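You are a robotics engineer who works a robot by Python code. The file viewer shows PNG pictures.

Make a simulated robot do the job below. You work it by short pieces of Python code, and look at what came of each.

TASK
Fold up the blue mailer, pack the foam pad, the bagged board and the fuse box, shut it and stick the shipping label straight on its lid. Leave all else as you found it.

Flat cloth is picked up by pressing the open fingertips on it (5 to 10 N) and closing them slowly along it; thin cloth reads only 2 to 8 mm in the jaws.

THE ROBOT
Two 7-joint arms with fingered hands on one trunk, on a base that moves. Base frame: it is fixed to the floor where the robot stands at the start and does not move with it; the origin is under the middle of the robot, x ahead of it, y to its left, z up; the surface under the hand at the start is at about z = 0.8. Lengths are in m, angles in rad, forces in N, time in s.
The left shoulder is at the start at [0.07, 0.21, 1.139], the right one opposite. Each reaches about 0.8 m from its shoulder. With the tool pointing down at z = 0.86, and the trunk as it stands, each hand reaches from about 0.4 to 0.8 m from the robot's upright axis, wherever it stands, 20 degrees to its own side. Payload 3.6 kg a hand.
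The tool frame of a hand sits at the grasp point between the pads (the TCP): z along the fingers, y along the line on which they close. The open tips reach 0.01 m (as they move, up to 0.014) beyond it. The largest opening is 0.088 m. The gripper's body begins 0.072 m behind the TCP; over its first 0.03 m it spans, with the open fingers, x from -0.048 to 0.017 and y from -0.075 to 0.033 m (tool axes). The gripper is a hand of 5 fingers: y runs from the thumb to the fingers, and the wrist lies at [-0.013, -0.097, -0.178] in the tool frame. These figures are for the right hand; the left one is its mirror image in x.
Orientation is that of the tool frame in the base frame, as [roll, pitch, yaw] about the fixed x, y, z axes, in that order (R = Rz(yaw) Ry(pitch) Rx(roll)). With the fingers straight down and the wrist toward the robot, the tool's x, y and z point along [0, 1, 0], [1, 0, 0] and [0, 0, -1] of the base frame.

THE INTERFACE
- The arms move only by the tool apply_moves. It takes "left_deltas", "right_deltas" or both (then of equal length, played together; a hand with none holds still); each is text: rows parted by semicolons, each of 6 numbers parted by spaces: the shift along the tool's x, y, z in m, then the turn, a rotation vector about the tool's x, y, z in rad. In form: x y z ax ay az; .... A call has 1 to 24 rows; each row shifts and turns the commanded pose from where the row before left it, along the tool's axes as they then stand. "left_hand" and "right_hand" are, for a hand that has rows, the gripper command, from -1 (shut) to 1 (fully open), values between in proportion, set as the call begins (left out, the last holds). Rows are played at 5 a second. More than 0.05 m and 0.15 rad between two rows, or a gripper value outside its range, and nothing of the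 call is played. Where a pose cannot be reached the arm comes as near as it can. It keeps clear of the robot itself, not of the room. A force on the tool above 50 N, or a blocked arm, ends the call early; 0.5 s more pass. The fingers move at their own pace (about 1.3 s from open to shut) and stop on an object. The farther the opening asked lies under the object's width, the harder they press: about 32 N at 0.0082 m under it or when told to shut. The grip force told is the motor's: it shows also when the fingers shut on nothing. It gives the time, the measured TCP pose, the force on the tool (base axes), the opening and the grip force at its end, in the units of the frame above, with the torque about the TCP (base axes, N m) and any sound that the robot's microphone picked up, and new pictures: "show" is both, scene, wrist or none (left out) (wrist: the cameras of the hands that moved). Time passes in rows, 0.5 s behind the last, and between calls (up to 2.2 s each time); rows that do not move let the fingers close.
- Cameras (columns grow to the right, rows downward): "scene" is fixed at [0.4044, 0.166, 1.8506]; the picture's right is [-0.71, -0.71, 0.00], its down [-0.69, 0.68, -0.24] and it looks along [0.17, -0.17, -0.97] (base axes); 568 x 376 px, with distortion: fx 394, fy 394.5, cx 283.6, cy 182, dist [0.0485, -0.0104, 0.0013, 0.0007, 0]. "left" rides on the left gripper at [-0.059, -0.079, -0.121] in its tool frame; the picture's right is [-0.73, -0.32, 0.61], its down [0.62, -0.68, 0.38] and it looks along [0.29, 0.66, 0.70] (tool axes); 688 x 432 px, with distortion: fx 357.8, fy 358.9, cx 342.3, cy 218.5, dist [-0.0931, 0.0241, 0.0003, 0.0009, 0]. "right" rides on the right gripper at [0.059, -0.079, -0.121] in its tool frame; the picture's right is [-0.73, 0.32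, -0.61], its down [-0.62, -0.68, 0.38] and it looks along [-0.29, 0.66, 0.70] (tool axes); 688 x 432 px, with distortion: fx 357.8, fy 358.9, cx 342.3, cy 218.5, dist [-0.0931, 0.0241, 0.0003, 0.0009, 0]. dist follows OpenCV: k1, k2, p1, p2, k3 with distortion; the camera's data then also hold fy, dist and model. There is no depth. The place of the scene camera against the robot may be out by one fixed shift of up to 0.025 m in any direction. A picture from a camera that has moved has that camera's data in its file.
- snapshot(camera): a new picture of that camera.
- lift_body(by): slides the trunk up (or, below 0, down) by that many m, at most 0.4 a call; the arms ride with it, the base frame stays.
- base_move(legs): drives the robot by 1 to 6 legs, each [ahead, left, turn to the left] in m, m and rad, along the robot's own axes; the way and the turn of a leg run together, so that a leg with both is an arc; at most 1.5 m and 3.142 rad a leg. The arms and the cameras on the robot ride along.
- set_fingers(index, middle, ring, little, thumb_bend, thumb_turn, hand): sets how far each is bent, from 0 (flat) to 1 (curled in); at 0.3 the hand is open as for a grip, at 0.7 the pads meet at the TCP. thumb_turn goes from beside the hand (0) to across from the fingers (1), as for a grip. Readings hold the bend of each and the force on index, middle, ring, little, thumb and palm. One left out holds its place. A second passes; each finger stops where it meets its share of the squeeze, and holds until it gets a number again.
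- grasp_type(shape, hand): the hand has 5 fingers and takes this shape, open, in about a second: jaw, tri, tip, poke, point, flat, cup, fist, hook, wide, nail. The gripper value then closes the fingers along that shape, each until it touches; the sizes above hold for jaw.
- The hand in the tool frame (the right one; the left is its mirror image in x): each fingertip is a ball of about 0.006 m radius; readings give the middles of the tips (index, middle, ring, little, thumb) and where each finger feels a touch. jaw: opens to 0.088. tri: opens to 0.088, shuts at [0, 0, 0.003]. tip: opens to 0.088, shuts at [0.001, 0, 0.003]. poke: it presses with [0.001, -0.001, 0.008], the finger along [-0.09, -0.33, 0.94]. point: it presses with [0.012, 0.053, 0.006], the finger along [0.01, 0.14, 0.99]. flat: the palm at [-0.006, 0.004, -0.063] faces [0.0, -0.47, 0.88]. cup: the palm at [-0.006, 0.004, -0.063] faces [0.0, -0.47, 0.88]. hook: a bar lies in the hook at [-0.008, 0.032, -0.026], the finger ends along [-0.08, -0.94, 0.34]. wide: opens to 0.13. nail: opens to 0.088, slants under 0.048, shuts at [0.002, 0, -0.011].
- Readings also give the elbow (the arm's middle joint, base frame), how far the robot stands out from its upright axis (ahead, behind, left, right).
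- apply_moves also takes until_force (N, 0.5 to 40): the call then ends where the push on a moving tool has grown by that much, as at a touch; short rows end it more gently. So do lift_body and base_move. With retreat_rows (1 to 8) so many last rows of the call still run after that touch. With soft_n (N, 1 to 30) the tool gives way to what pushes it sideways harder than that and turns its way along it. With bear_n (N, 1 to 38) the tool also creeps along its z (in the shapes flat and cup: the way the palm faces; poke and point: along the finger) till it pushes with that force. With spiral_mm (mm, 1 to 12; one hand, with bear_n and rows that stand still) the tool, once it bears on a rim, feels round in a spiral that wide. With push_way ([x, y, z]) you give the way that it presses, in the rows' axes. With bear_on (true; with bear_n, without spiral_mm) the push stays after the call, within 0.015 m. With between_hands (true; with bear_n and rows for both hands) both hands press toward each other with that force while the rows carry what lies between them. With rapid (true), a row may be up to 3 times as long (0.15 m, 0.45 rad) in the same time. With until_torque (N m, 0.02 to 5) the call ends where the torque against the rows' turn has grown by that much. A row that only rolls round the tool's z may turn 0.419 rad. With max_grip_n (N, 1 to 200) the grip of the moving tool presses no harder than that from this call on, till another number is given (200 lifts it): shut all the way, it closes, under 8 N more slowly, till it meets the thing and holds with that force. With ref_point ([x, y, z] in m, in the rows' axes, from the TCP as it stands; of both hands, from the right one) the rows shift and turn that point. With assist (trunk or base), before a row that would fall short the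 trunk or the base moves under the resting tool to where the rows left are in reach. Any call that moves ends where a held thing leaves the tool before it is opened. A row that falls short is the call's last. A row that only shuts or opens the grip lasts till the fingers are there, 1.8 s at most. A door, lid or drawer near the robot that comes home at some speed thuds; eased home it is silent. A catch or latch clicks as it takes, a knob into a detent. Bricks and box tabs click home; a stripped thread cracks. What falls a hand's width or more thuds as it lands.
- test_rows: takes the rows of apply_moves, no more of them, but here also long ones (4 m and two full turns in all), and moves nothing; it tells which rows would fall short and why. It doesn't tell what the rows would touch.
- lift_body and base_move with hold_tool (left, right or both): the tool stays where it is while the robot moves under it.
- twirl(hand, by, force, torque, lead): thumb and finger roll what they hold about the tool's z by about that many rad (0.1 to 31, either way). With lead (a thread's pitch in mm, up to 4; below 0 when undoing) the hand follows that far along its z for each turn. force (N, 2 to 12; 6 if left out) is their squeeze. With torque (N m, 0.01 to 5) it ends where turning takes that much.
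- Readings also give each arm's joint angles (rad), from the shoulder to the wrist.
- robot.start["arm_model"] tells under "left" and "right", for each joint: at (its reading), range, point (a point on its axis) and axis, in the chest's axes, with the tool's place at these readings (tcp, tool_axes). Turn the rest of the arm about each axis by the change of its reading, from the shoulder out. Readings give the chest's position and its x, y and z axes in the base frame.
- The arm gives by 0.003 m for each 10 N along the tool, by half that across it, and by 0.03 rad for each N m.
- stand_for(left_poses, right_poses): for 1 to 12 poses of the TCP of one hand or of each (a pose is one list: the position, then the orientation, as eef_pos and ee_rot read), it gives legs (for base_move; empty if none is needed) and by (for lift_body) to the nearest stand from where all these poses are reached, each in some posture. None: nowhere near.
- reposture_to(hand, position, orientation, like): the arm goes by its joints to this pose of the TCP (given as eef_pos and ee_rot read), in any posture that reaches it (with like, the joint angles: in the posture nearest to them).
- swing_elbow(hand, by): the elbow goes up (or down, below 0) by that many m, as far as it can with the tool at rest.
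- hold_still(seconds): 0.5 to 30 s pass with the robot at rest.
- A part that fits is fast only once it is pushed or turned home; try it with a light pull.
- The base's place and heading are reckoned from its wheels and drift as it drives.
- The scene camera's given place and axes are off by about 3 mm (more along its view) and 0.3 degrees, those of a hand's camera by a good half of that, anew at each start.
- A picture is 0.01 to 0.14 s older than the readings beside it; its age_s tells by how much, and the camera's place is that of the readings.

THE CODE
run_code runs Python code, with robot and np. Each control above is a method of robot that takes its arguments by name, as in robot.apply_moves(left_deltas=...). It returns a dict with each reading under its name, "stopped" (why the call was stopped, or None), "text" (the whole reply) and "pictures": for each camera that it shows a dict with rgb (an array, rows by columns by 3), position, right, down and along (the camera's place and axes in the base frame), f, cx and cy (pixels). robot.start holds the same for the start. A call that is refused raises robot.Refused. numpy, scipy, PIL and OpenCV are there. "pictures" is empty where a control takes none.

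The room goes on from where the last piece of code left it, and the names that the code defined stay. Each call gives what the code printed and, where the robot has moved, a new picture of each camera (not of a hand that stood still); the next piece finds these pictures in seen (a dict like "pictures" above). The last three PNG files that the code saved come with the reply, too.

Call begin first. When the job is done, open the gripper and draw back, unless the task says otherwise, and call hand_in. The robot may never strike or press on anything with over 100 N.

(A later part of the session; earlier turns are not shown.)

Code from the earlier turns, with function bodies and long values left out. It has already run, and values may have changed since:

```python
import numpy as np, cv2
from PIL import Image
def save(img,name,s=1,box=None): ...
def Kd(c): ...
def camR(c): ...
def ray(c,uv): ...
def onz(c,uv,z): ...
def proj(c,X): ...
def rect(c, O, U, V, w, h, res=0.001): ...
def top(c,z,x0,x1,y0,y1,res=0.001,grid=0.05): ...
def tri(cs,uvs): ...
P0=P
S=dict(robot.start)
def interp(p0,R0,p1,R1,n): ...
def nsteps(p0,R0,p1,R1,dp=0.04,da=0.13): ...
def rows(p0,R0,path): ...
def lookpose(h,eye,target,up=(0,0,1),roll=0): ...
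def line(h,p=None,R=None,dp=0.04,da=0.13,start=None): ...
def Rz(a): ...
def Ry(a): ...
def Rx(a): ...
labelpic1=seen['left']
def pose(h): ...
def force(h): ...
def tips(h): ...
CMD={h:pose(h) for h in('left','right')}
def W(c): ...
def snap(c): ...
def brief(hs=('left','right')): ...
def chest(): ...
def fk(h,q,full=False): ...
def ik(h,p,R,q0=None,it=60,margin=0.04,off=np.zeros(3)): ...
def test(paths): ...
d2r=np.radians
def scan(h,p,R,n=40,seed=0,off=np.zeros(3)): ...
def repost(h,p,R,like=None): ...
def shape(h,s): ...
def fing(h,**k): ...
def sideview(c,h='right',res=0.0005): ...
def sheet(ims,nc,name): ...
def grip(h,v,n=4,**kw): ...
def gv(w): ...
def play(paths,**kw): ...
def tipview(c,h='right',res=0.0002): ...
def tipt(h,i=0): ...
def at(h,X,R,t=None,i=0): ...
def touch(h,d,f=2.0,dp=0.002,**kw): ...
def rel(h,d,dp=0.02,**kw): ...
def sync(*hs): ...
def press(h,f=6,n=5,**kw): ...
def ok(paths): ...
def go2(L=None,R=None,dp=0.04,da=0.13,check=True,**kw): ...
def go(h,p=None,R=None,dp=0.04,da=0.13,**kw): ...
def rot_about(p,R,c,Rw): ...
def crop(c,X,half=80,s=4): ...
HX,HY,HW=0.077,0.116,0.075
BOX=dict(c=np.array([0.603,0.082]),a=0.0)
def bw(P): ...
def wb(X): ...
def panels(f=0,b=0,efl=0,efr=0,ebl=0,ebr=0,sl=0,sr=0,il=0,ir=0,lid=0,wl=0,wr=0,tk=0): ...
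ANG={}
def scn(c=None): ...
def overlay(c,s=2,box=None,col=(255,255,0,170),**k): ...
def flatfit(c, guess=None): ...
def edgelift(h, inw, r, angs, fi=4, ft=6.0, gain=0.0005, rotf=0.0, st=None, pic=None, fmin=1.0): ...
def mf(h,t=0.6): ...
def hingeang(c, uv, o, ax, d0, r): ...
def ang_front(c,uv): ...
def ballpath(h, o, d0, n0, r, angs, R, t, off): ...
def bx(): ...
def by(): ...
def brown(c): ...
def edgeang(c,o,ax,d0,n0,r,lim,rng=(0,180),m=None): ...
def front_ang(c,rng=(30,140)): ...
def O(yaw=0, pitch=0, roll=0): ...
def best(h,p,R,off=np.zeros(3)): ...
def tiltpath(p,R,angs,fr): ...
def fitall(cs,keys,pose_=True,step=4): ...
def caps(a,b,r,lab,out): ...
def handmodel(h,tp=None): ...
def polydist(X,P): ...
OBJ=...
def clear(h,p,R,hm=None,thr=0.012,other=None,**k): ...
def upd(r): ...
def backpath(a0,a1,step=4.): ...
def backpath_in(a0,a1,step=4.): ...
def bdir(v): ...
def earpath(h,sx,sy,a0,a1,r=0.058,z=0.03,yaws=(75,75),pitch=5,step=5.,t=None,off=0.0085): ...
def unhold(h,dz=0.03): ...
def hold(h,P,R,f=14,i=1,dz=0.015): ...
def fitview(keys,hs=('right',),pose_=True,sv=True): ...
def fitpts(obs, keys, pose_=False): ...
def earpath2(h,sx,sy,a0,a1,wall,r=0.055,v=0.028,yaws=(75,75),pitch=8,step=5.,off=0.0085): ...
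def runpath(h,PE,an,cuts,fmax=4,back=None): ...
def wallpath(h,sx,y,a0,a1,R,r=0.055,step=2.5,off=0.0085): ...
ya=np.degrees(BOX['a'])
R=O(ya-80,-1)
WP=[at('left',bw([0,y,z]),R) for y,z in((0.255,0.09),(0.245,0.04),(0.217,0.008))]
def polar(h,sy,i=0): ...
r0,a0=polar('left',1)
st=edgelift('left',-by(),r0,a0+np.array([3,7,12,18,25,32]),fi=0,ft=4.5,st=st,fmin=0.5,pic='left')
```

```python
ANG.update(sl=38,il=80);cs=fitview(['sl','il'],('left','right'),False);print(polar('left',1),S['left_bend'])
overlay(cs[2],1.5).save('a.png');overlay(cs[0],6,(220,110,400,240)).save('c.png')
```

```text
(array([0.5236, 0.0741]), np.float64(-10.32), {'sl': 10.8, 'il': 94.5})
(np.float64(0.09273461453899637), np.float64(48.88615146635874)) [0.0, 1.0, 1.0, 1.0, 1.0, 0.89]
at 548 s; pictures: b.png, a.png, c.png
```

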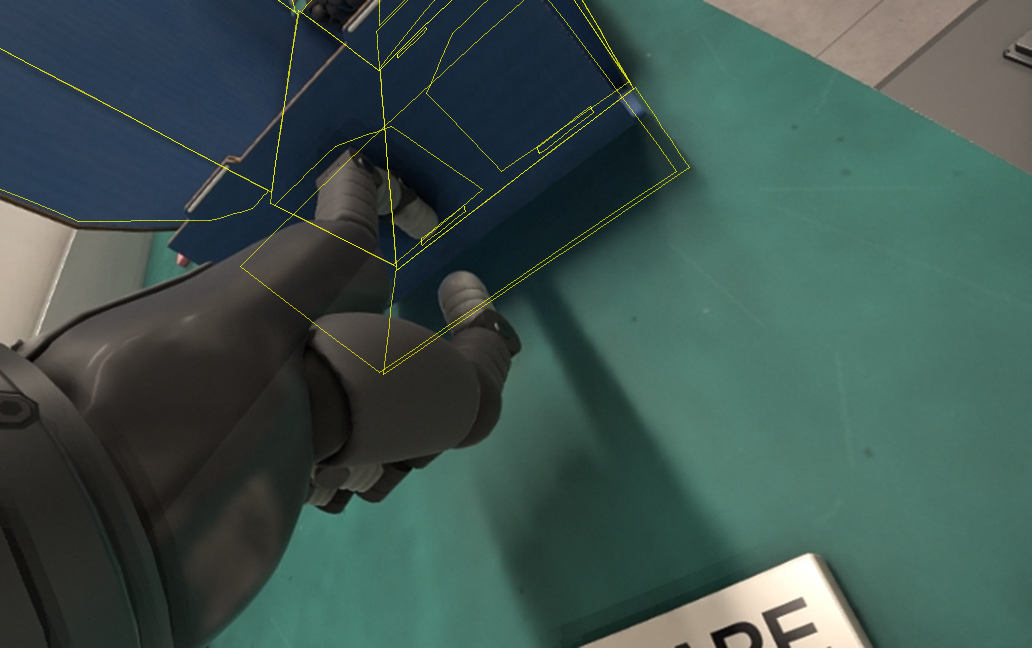

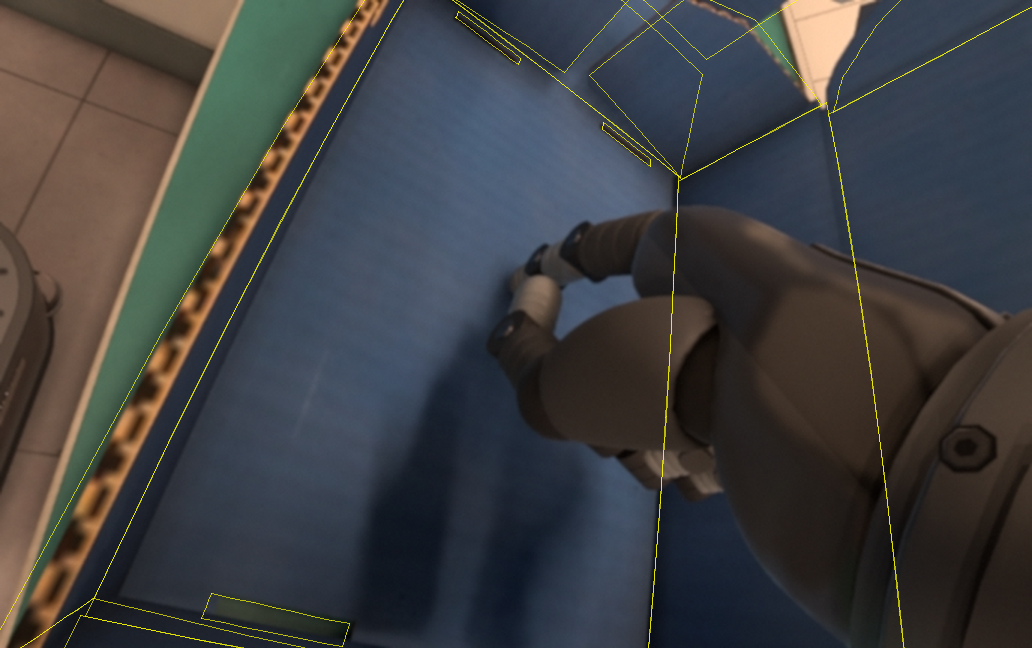

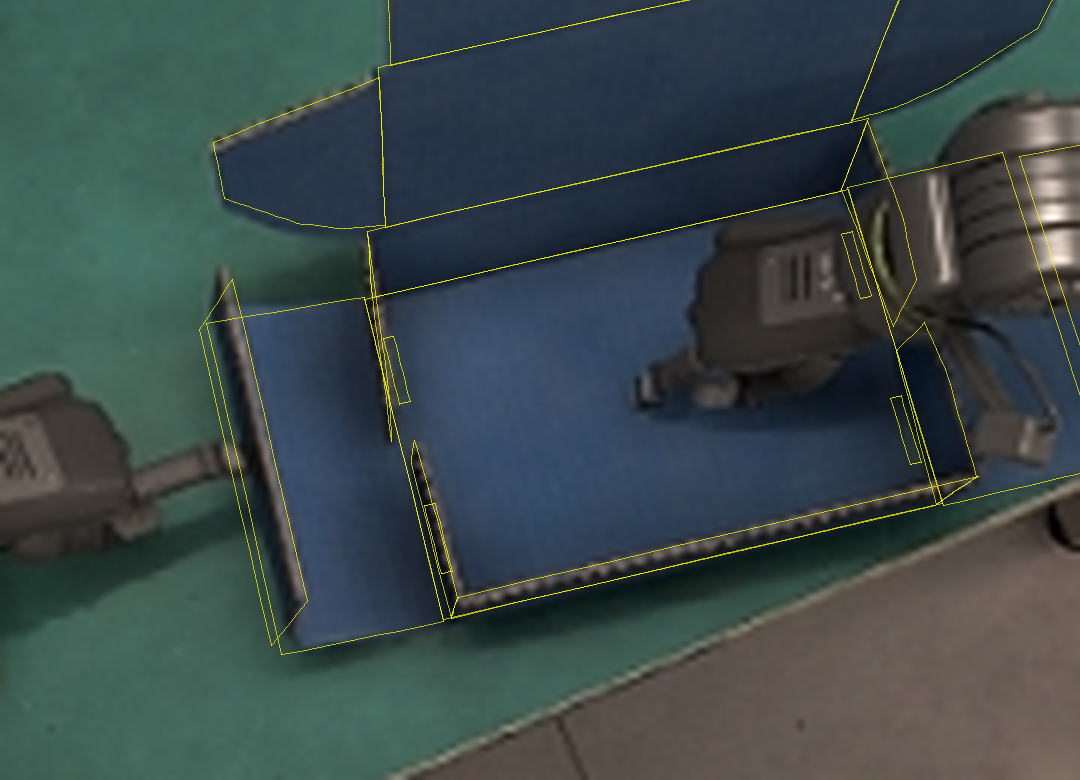

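```python
sp=lambda u,v,s=6,o=(220,110):(np.array([u,v])+0.5)/s-0.5+o
hp=lambda u,v,s=1.5:(np.array([u,v])+0.5)/s-0.5
ANG.update(sl=35,il=70)
print(fitpts([(cs[1],'sidel',1,hp(645,110)),(cs[1],'innerl',2,hp(168,245)),(cs[0],'innerl',2,sp(222,268)),(cs[0],'innerl',1,sp(302,603))],['sl','il']))
print(wb(tips('left')[0]))
```

```text
(array([30.2, 62.9]), array([ 4. , -1.1, -0.8, -1.1, -1.3, -1. , -2. , -1.7]))
[-0.0006  0.177   0.0699]
at 548 s; pictures: none, as the robot has not moved
```

```python
def sidearc(h,sy,r,a0,a1,i=0,step=3.,r1=None):
    p0,R=CMD[h];r1=r if r1 is None else r1;n=int(abs(a1-a0)/step)+2
    f=lambda a,rr:bdir([0,sy*rr*np.cos(d2r(a)),rr*np.sin(d2r(a))])
    return [(p0+f(a,rr)-f(a0,r),R) for a,rr in zip(np.linspace(a0,a1,n),np.linspace(r,r1,n))][1:]
ims=[]
for k in range(4):
    r0,a0=polar('left',1);play({'left':sidearc('left',1,r0,a0,a0+14)})
    print(polar('left',1),force('left').round(1),S['left_finger forces'],tipt('left',0))
    ims.append(Image.fromarray(snap('left')['rgb']))
    if S['left_finger forces'][0]>5:break
sheet(ims,2,'a.png');save(snap('scene')['rgb'],'c.png',6,(220,110,400,240))
```

```text
(np.float64(0.09393681361710009), np.float64(54.46130679041441)) [-1.   1.7  1. ] [2.2, 0.0, 0.0, 0.1, 0.0, 0.0] [-0.0091  0.0711 -0.029 ]
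(np.float64(0.09456546932027893), np.float64(67.95380842601028)) [0.1 1.4 1.1] [1.9, 0.0, 0.1, 0.0, 0.0, 0.0] [-0.0081  0.0712 -0.0295]
(np.float64(0.09312303699555088), np.float64(83.2233687769087)) [-0.1  2.1  1. ] [1.8, 0.1, 0.1, 0.0, 0.0, 0.0] [-0.0079  0.0726 -0.0284]
(np.float64(0.09466238233117355), np.float64(96.34186804367563)) [0.1 0.8 0.6] [1.4, 0.0, 0.0, 0.0, 0.0, 0.1] [-0.0092  0.072  -0.0285]
at 554 s; pictures: scene, left, a.png, c.png
```

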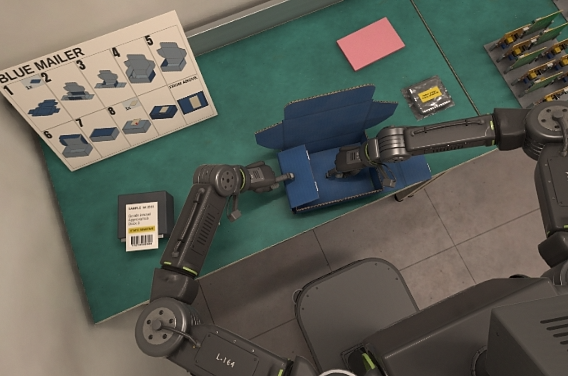

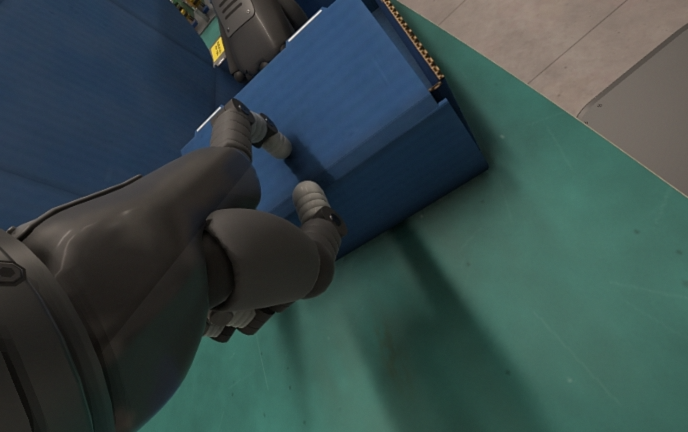

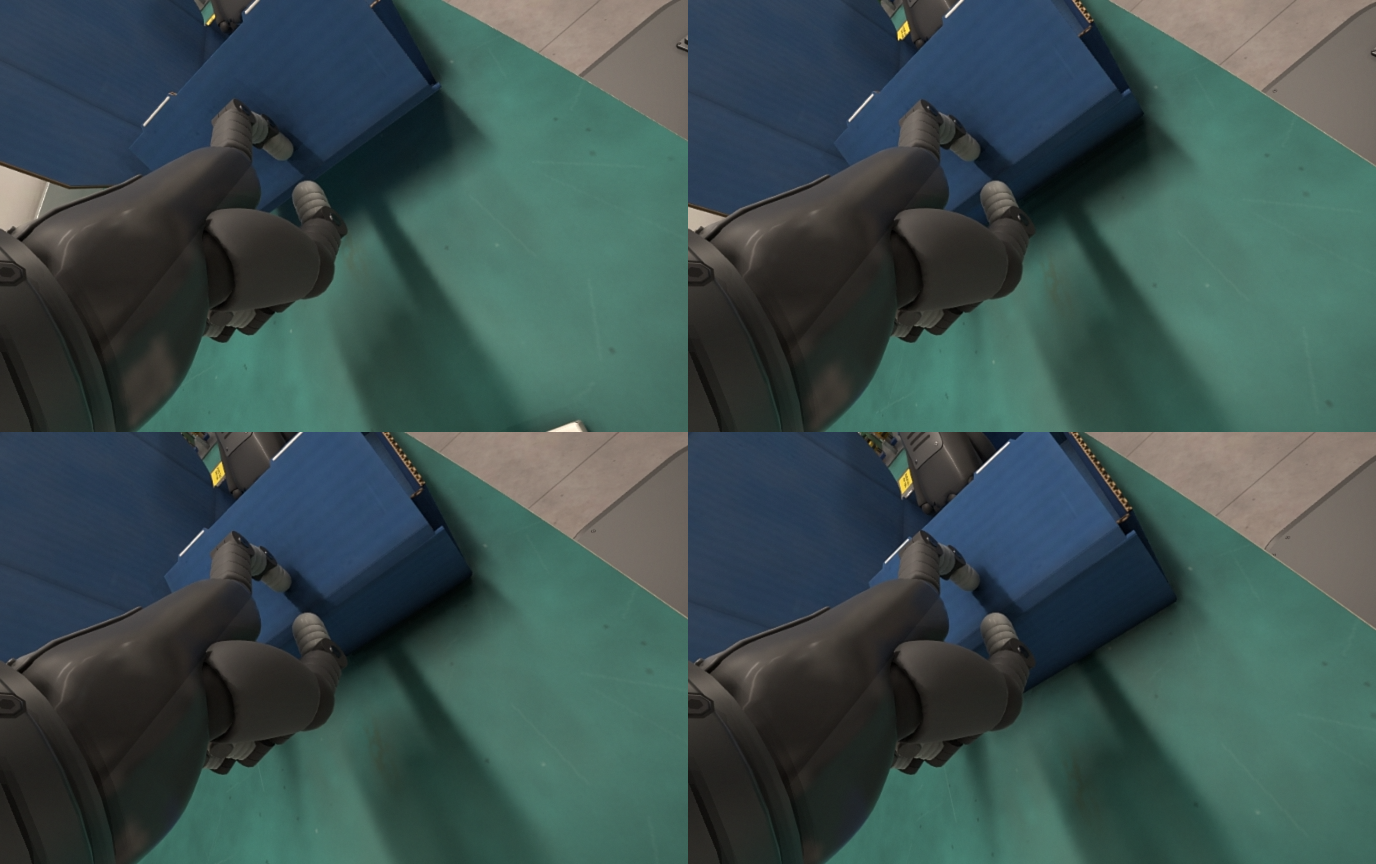

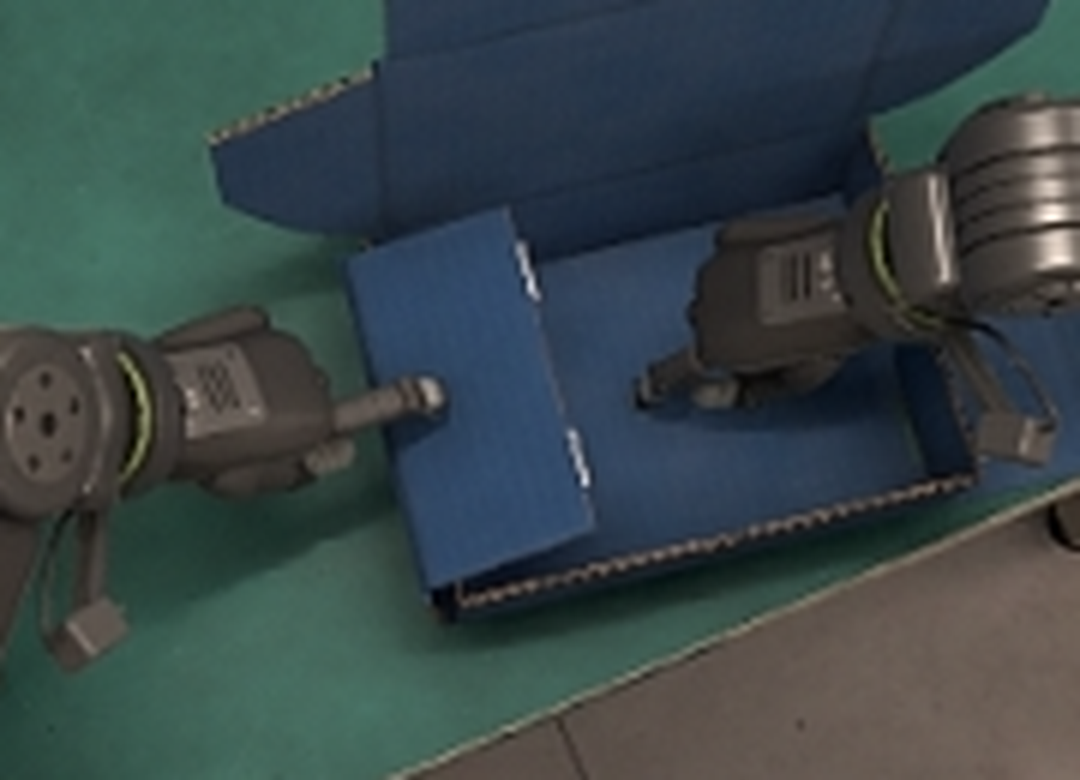

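```python
r0,a0=polar('left',1);play({'left':sidearc('left',1,r0,a0,a0+12)});print(polar('left',1),mf('left').round(1),S['left_finger forces'])
Image.fromarray(snap('left')['rgb']).save('a.png')
r0,a0=polar('left',1);play({'left':sidearc('left',1,r0,a0,a0-40,r1=r0+0.025)});print(S['left_finger forces'])
sync('left');rel('left',by()*0.04+[0,0,0.02]);shape('left','jaw');sync('left')
ANG.update(sl=62,il=60);cs=[scn(),snap('left'),snap('right')]
overlay(cs[1],1.5).save('b.png');overlay(cs[0],6,(220,110,400,240)).save('c.png')
```

```text
(np.float64(0.09485240069239208), np.float64(109.73159460168053)) [-0.1  0.8  1.4] [1.6, 0.0, 0.0, 0.0, 0.0, 0.1]
[0.0, 0.0, 0.0, 0.1, 0.1, 0.0]
at 562 s; pictures: scene, right, left, a.png, b.png, c.png
```

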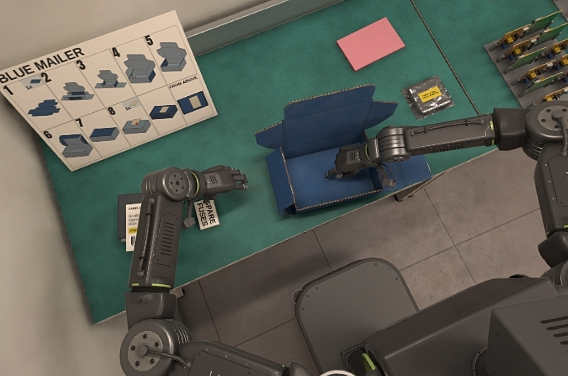

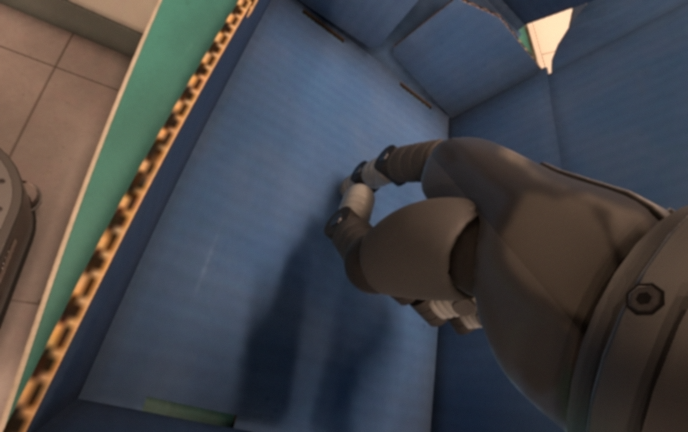

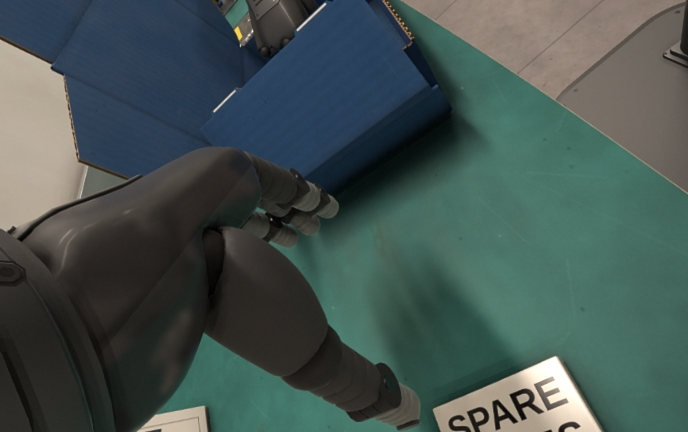

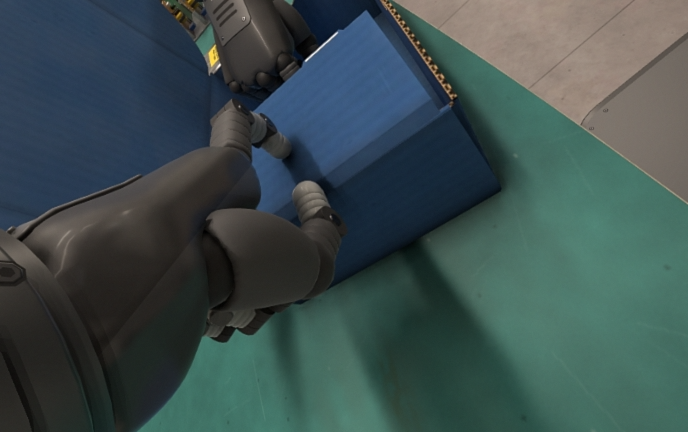

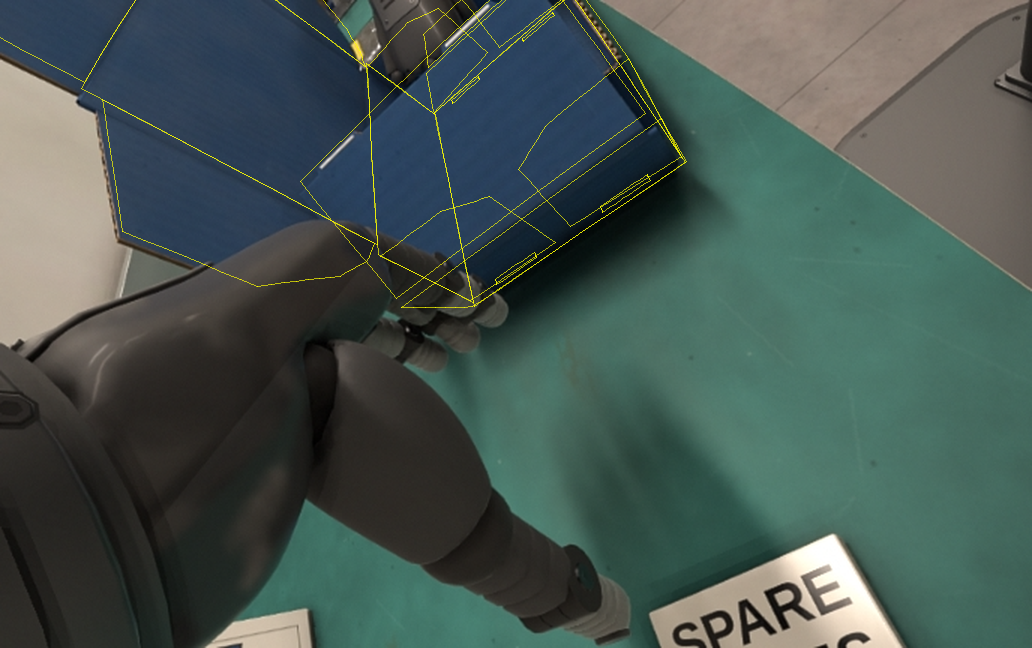

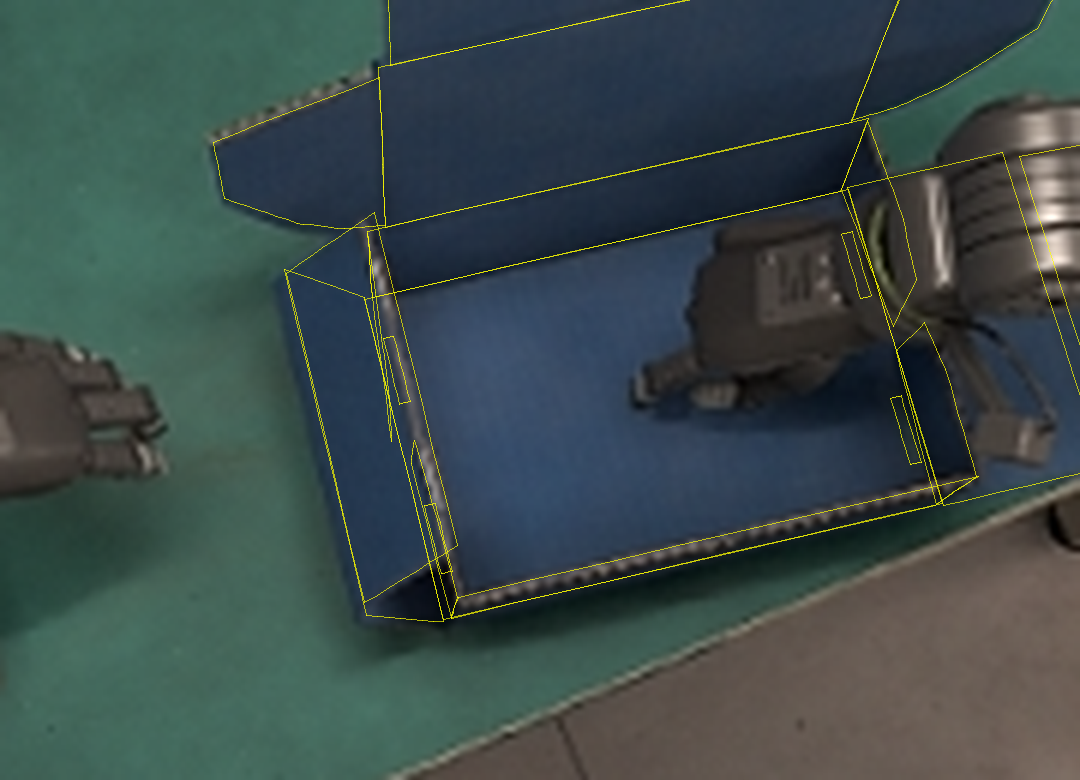

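```python
ANG.update(sl=60,il=58)
JT={}
for w in(0.062,0.05,0.04,0.028):
    grip('left',gv(w));JT[w]=np.array(S['left_fingertips']);print(w,S['left_grip_width'],JT[w][[0,1,2,4]].round(4).tolist())
grip('left',gv(0.062))
def Fpos(s,ph,r,off=0.0087):
    dd=lambda t:np.array([np.cos(d2r(t)),np.sin(d2r(t))])
    return np.array([HY,0])+dd(s)*HW+dd(s+ph/2)*0.007+dd(s+ph)*r+dd(s+ph-90)*off
def jawtips(h,w):
    ws=sorted(JT);A=np.array([JT[k] for k in ws])
    from scipy.interpolate import interp1d
    t=interp1d(ws,A,axis=0,fill_value='extrapolate')(w).copy()
    if h=='right': t[:,0]*=-1
    return t
def rollpose(h,sy,s,ph,r,w,pit,yaw=88,x0=0.0):
    ya=np.degrees(BOX['a']);R=O(ya-sy*yaw,pit);F=Fpos(s,ph,r);t=jawtips(h,w)
    return bw([x0,sy*F[0],F[1]])-R@t[1],R
ROLL=[(56,50,0.040,0.062,38),(70,62,0.041,0.062,38),(82,70,0.042,0.062,38),(90,80,0.044,0.062,38),(90,100,0.045,0.056,26),(90,120,0.045,0.048,13),(90,140,0.044,0.039,2),(90,160,0.040,0.027,-3)]
for s,ph,r,w,pit in ROLL:
    p,R=rollpose('left',1,s,ph,r,w,pit);t=jawtips('left',w)
    print(s,ph,'thumb',wb(p+R@t[4]),clear('left',p,R,hm=handmodel('left',t),sl=max(s,60),il=max(ph,58)),'|',best('left',p,R))
```

```text
0.062 0.0599 [[-0.0048, 0.037, 0.0036], [0.0094, 0.0364, 0.0032], [0.0232, 0.0367, 0.0004], [0.0001, -0.0369, 0.0017]]
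0.05 0.0493 [[-0.0045, 0.0311, 0.0022], [0.0087, 0.0324, 0.0033], [0.0226, 0.0317, -0.0004], [0.0, -0.031, 0.0016]]
0.04 0.0401 [[-0.0052, 0.0261, 0.003], [0.0094, 0.0264, 0.0028], [0.024, 0.0267, -0.0004], [-0.0002, -0.0264, 0.0032]]
0.028 0.0277 [[-0.0044, 0.0202, 0.0033], [0.0098, 0.0203, 0.0019], [0.0229, 0.0214, 0.0], [0.0001, -0.0198, 0.0032]]
56 50 thumb [-0.0113  0.2147  0.066 ]  | m 0.13 [ 1.24  0.83 -1.74  1.14 -0.2   1.28  1.15]
70 62 thumb [-0.0113  0.1777  0.0697] innerl/index2 1 | m 0.25 [ 1.23  0.82 -1.72  1.26 -0.21  1.17  1.19]
82 70 thumb [-0.0113  0.1486  0.064 ] innerl/index2 1 | m 0.32 [ 1.2   0.79 -1.69  1.31 -0.25  1.09  1.21]
90 80 thumb [-0.0113  0.128   0.0526] innerl/index2 1, sidel/thumb2 4, frontearl/thumb2 6 | m 0.37 [ 1.15  0.76 -1.65  1.31 -0.28  1.04  1.23]
90 100 thumb [-0.0112  0.1266  0.0517] innerl/middle2 1, sidel/thumb2 2, frontearl/thumb2 5 | m 0.49 [ 1.47  0.71 -2.07  1.42 -0.15  0.85  1.2 ]
90 120 thumb [-0.011   0.1263  0.051 ] innerl/middle2 1, sidel/thumb2 2, frontearl/thumb2 4 | m 0.51 [ 1.22  0.75 -1.6   1.5   2.22 -0.9  -1.36]
90 140 thumb [-0.0114  0.1258  0.047 ] innerl/index2 1, sidel/thumb2 2, frontearl/thumb2 4 | m 0.54 [ 1.33  0.7  -1.73  1.55  2.04 -0.87 -1.16]
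90 160 thumb [-0.0111  0.1259  0.0423] innerl/index2 1, sidel/thumb2 2, frontearl/thumb2 4 | m 0.54 [ 1.37  0.68 -1.78  1.56  1.96 -0.88 -1.08]
at 571 s; pictures: scene, right, left
```

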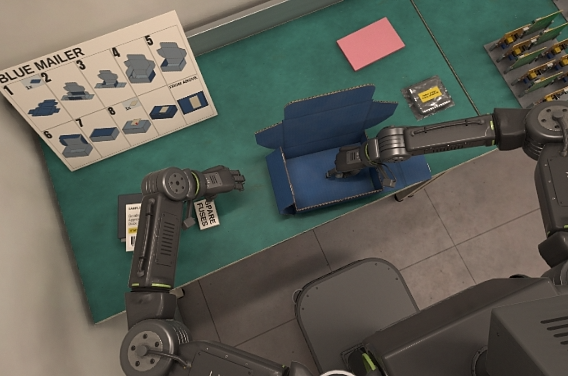

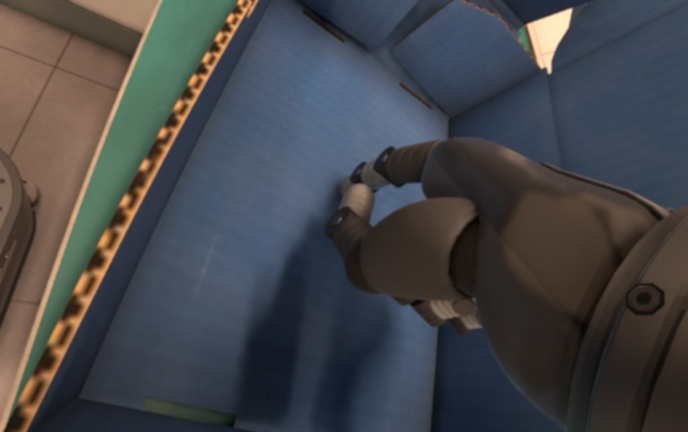

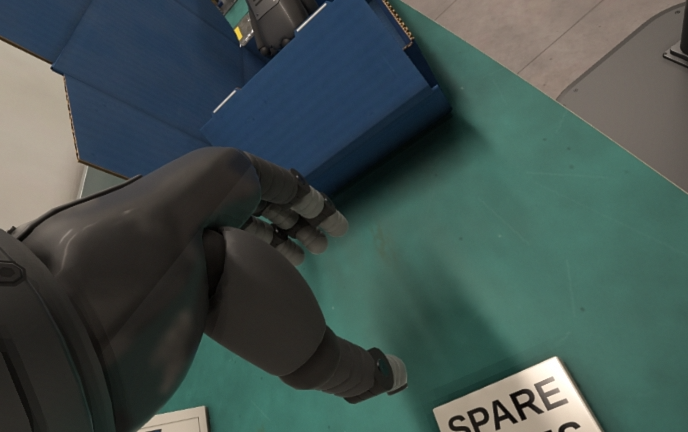

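```python
L1=W(labelpic1);S0=scn(P0['scene'])
LAB=[]
for a,b in(((390,150),(378/3,607/3)),((452,116),(471/3,605/3)),((479,199),(473/3,744/3)),((401,234),(379/3,754/3))):
    X,e=tri([L1,S0],[np.array(a,float),np.array(b)-0.33]);LAB.append(X);print(X,e)
PR=[rollpose('left',1,*k) for k in ROLL]
print([ (p+R@np.array([0.013,-0.097,-0.178])).round(3) for p,R in PR[:3]])
sync('left');print(test({'left':[(PR[0][0]+[0,0,0.02],PR[0][1])]+PR}))
```

```text
[0.6511 0.5793 0.877 ] [array([-1.6,  0.6]), array([ 0.8, -0.1])]
[0.6207 0.5079 0.879 ] [array([-2.2,  0.6]), array([1., 0.])]
[0.5114 0.5433 0.8798] [array([-3.2,  0.6]), array([1.1, 0. ])]
[0.5353 0.6147 0.8793] [array([-2.1,  0.9]), array([ 0.9, -0.3])]
[array([0.587, 0.442, 0.974]), array([0.58 , 0.405, 0.978]), array([0.575, 0.377, 0.972])]
every row is in reach
at 571 s; pictures: scene
```

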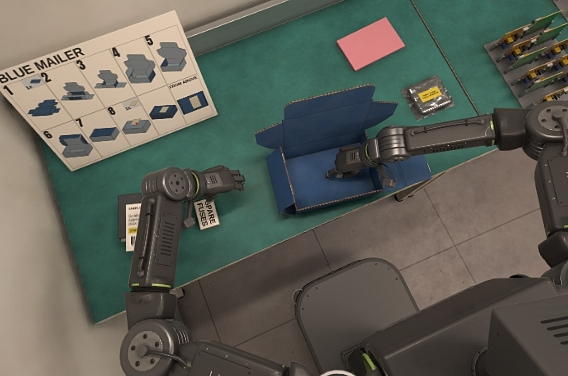

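```python
OBJ['disp']=([0.505,0.48,0.8],[0.69,0.63,0.881])
def rollmove(h,sy,k0,k1,n=5,**kw):
    path=[rollpose(h,sy,*(np.array(k0)+(np.array(k1)-np.array(k0))*(i+1)/n),**kw) for i in range(n)]
    r=play({h:path},**({h+'_hand':gv(k1[3]+0.0005)} if abs(k1[3]-k0[3])>1e-4 else {}))
    print(k1[:2],'F',force(h).round(1),'w',S[h+'_grip_width'],S[h+'_finger forces'],'mid',wb(tips(h)[1]),'th',wb(tips(h)[4]));return r
go('left',PR[0][0]+by()*0.015+[0,0,0.015],PR[0][1]);sync('left');go('left',*PR[0],0.01)
for k0,k1 in zip(ROLL[:3],ROLL[1:4]): rollmove('left',1,k0,k1)
save(snap('scene')['rgb'],'c.png',6,(220,110,400,240))
```

```text
(70, 62) F [ 0.1 -0.5  0. ] w 0.0629 [0.1, 0.3, 0.0, 0.1, 0.0, 0.0] mid [-0.0011  0.1188  0.1142] th [-0.0124  0.1775  0.0677]
(82, 70) F [0.2 0.2 0.7] w 0.0631 [0.0, 0.7, 0.0, 0.0, 0.0, 0.0] mid [0.0007 0.0889 0.1072] th [-0.0106  0.1475  0.0607]
(90, 80) F [0.7 0.5 0.7] w 0.0634 [0.2, 0.6, 0.1, 0.0, 0.1, 0.0] mid [0.0002 0.0693 0.0982] th [-0.0115  0.1285  0.0509]
at 579 s; pictures: scene, right, left, c.png
```

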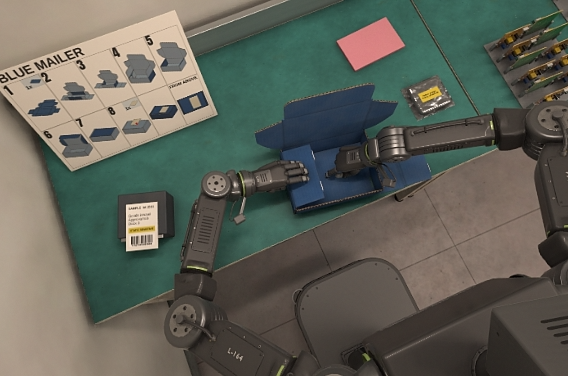

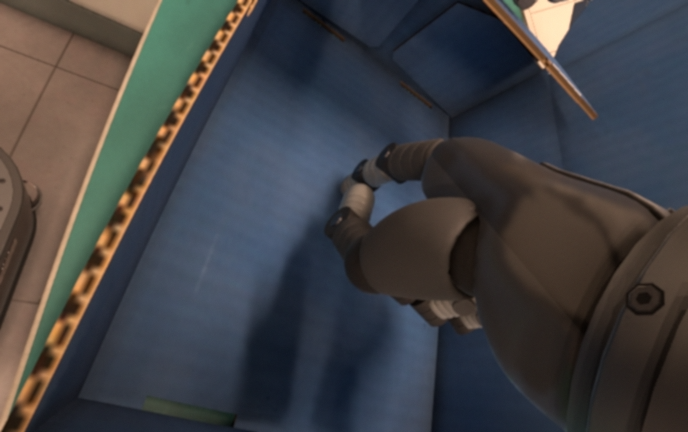

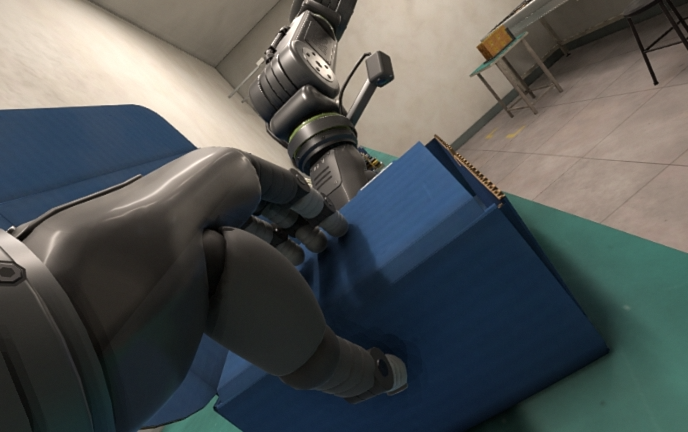

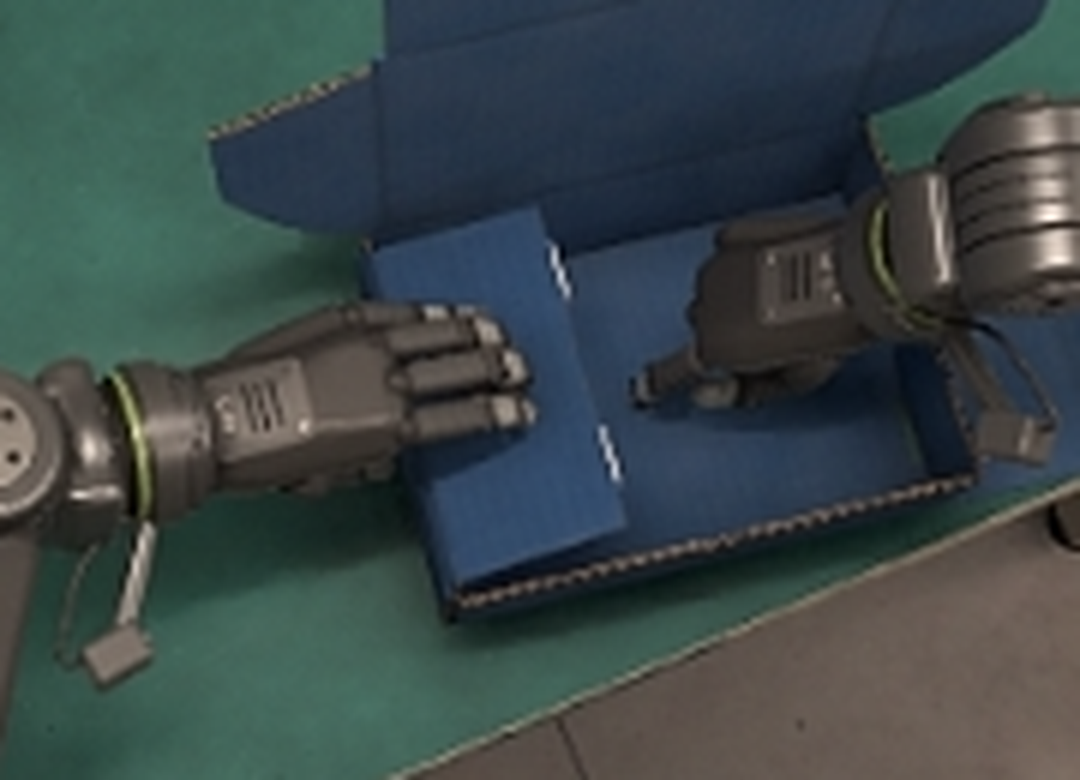

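```python
ims=[]
for k0,k1 in zip(ROLL[3:6],ROLL[4:7]):
    rollmove('left',1,k0,k1)
    ims+=[Image.fromarray(snap('left')['rgb']),Image.fromarray(snap('right')['rgb'])]
    if max(S['left_finger forces'])>8: break
sheet(ims,2,'a.png')
```

```text
(90, 100) F [ 0.1 -0.5  2.1] w 0.0553 [0.0, 1.3, 0.1, 0.0, 0.0, 0.0] mid [-0.0014  0.0642  0.0814] th [-0.0122  0.127   0.0525]
(90, 120) F [-0.6  0.2  1.8] w 0.0423 [1.2, 0.1, 1.1, 0.1, 0.3, 0.0] mid [-0.0014  0.0681  0.0632] th [-0.0115  0.121   0.0505]
(90, 140) F [ 0.5 -0.2  2.4] w 0.0374 [0.5, 0.0, 1.6, 0.0, 0.1, 0.0] mid [-0.0018  0.0724  0.05  ] th [-0.0122  0.1215  0.0486]
at 584 s; pictures: scene, right, left, a.png
```

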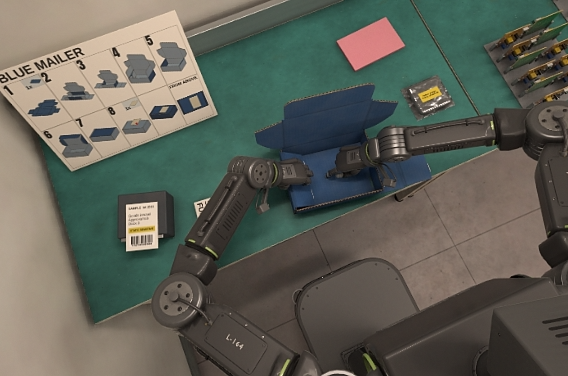

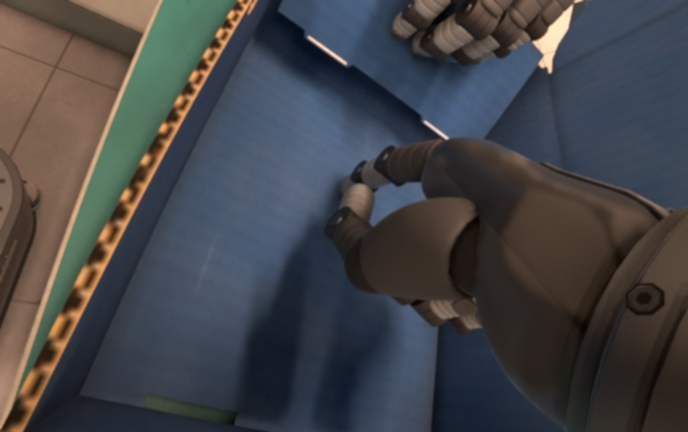

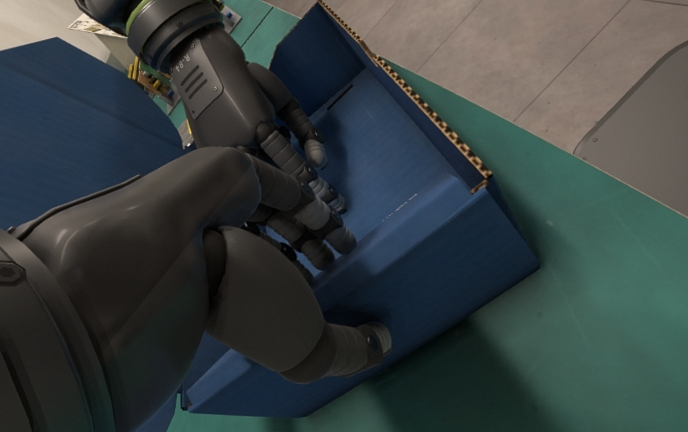

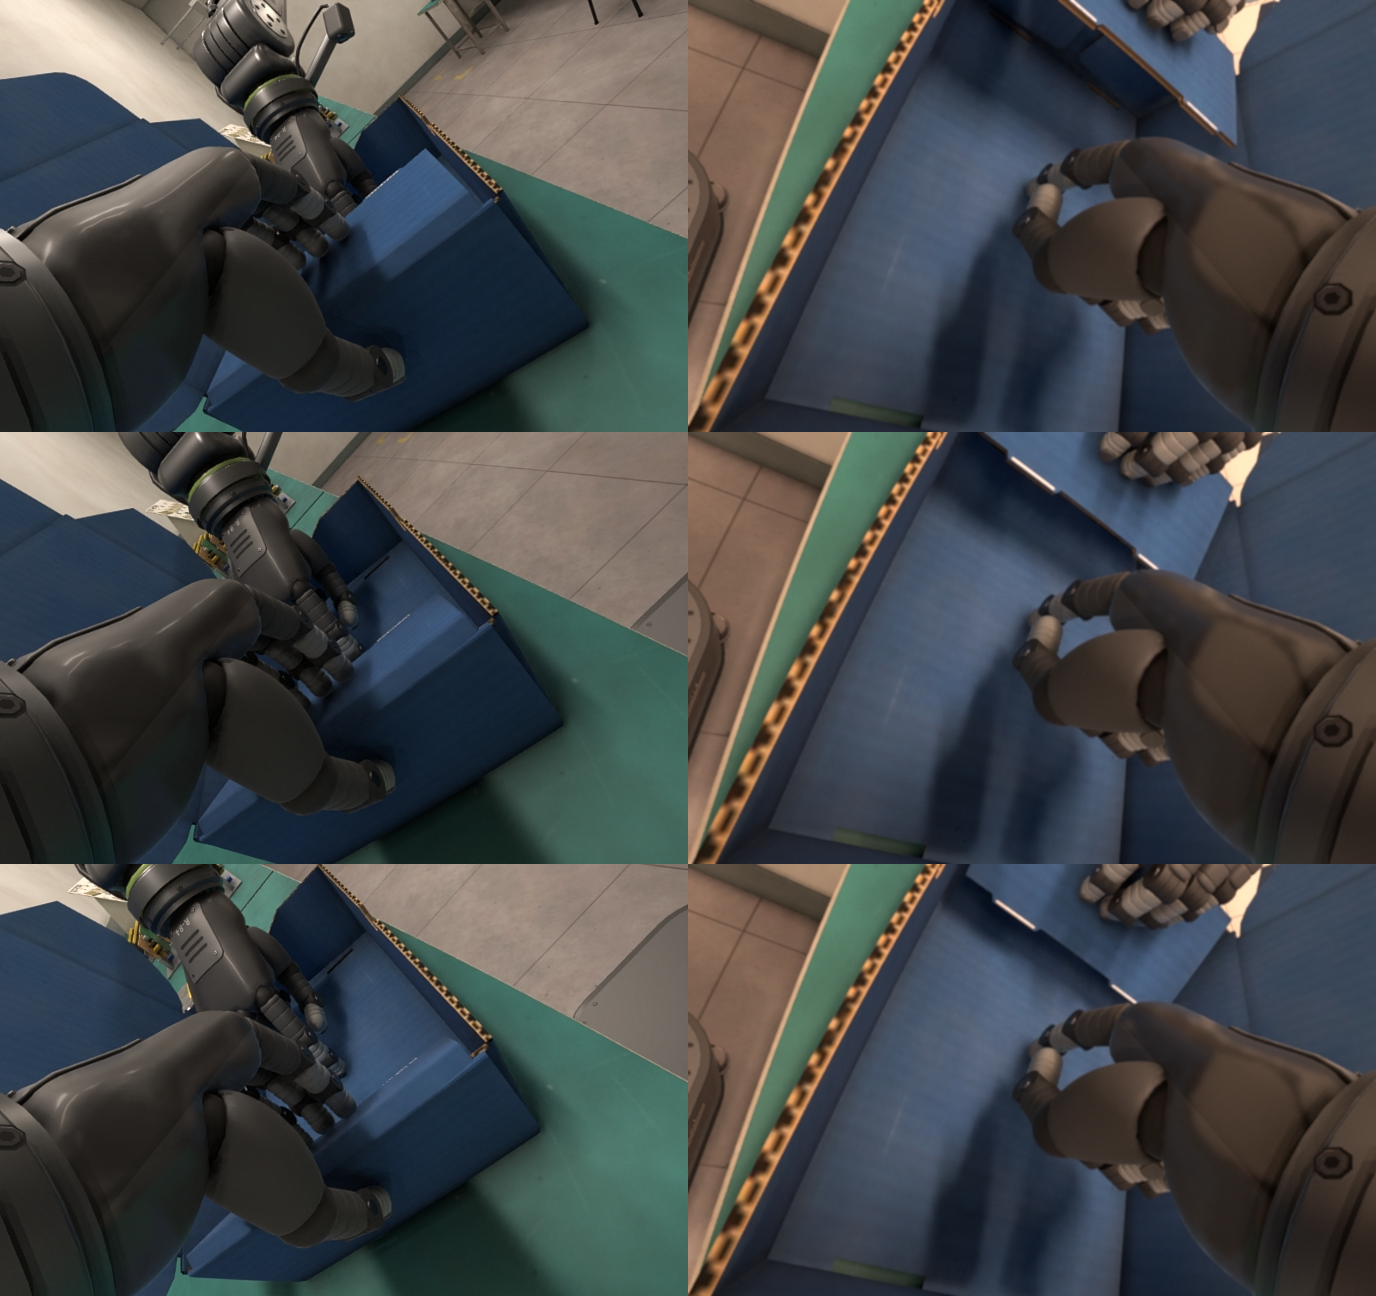

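```python
p,R=rollpose('left',1,90,160,0.041,0.027,0);p=p-by()*0.003
r=play({'left':interp(*CMD['left'],p,R,5)},left_hand=gv(0.028))
def rep(h): print('F',force(h).round(1),'w',S[h+'_grip_width'],S[h+'_finger forces'],'mid',wb(tips(h)[1]),'th',wb(tips(h)[4]))
rep('left');ims=[Image.fromarray(snap('left')['rgb']),Image.fromarray(snap('right')['rgb'])]
q=wb(CMD['left'][0]);print(q)
r=play({'left':interp(*CMD['left'],bw([q[0],0.1065,q[2]]),R,4)},left_hand=gv(0.016));rep('left')
ims+=[Image.fromarray(snap('left')['rgb']),Image.fromarray(snap('right')['rgb'])]
sheet(ims,2,'a.png')
```

```text
F [0.6 2.6 4.5] w 0.0248 [1.4, 0.4, 0.0, 0.0, 4.2, 0.0] mid [-0.0007  0.0859  0.0412] th [-0.0108  0.1199  0.0416]
[-0.0105  0.1033  0.0425]
F [0.6 2.1 1.2] w 0.0143 [1.1, 0.5, 0.0, 0.0, 3.7, 0.0] mid [-0.0009  0.0935  0.0406] th [-0.0112  0.1156  0.0401]
at 588 s; pictures: scene, left, a.png
```

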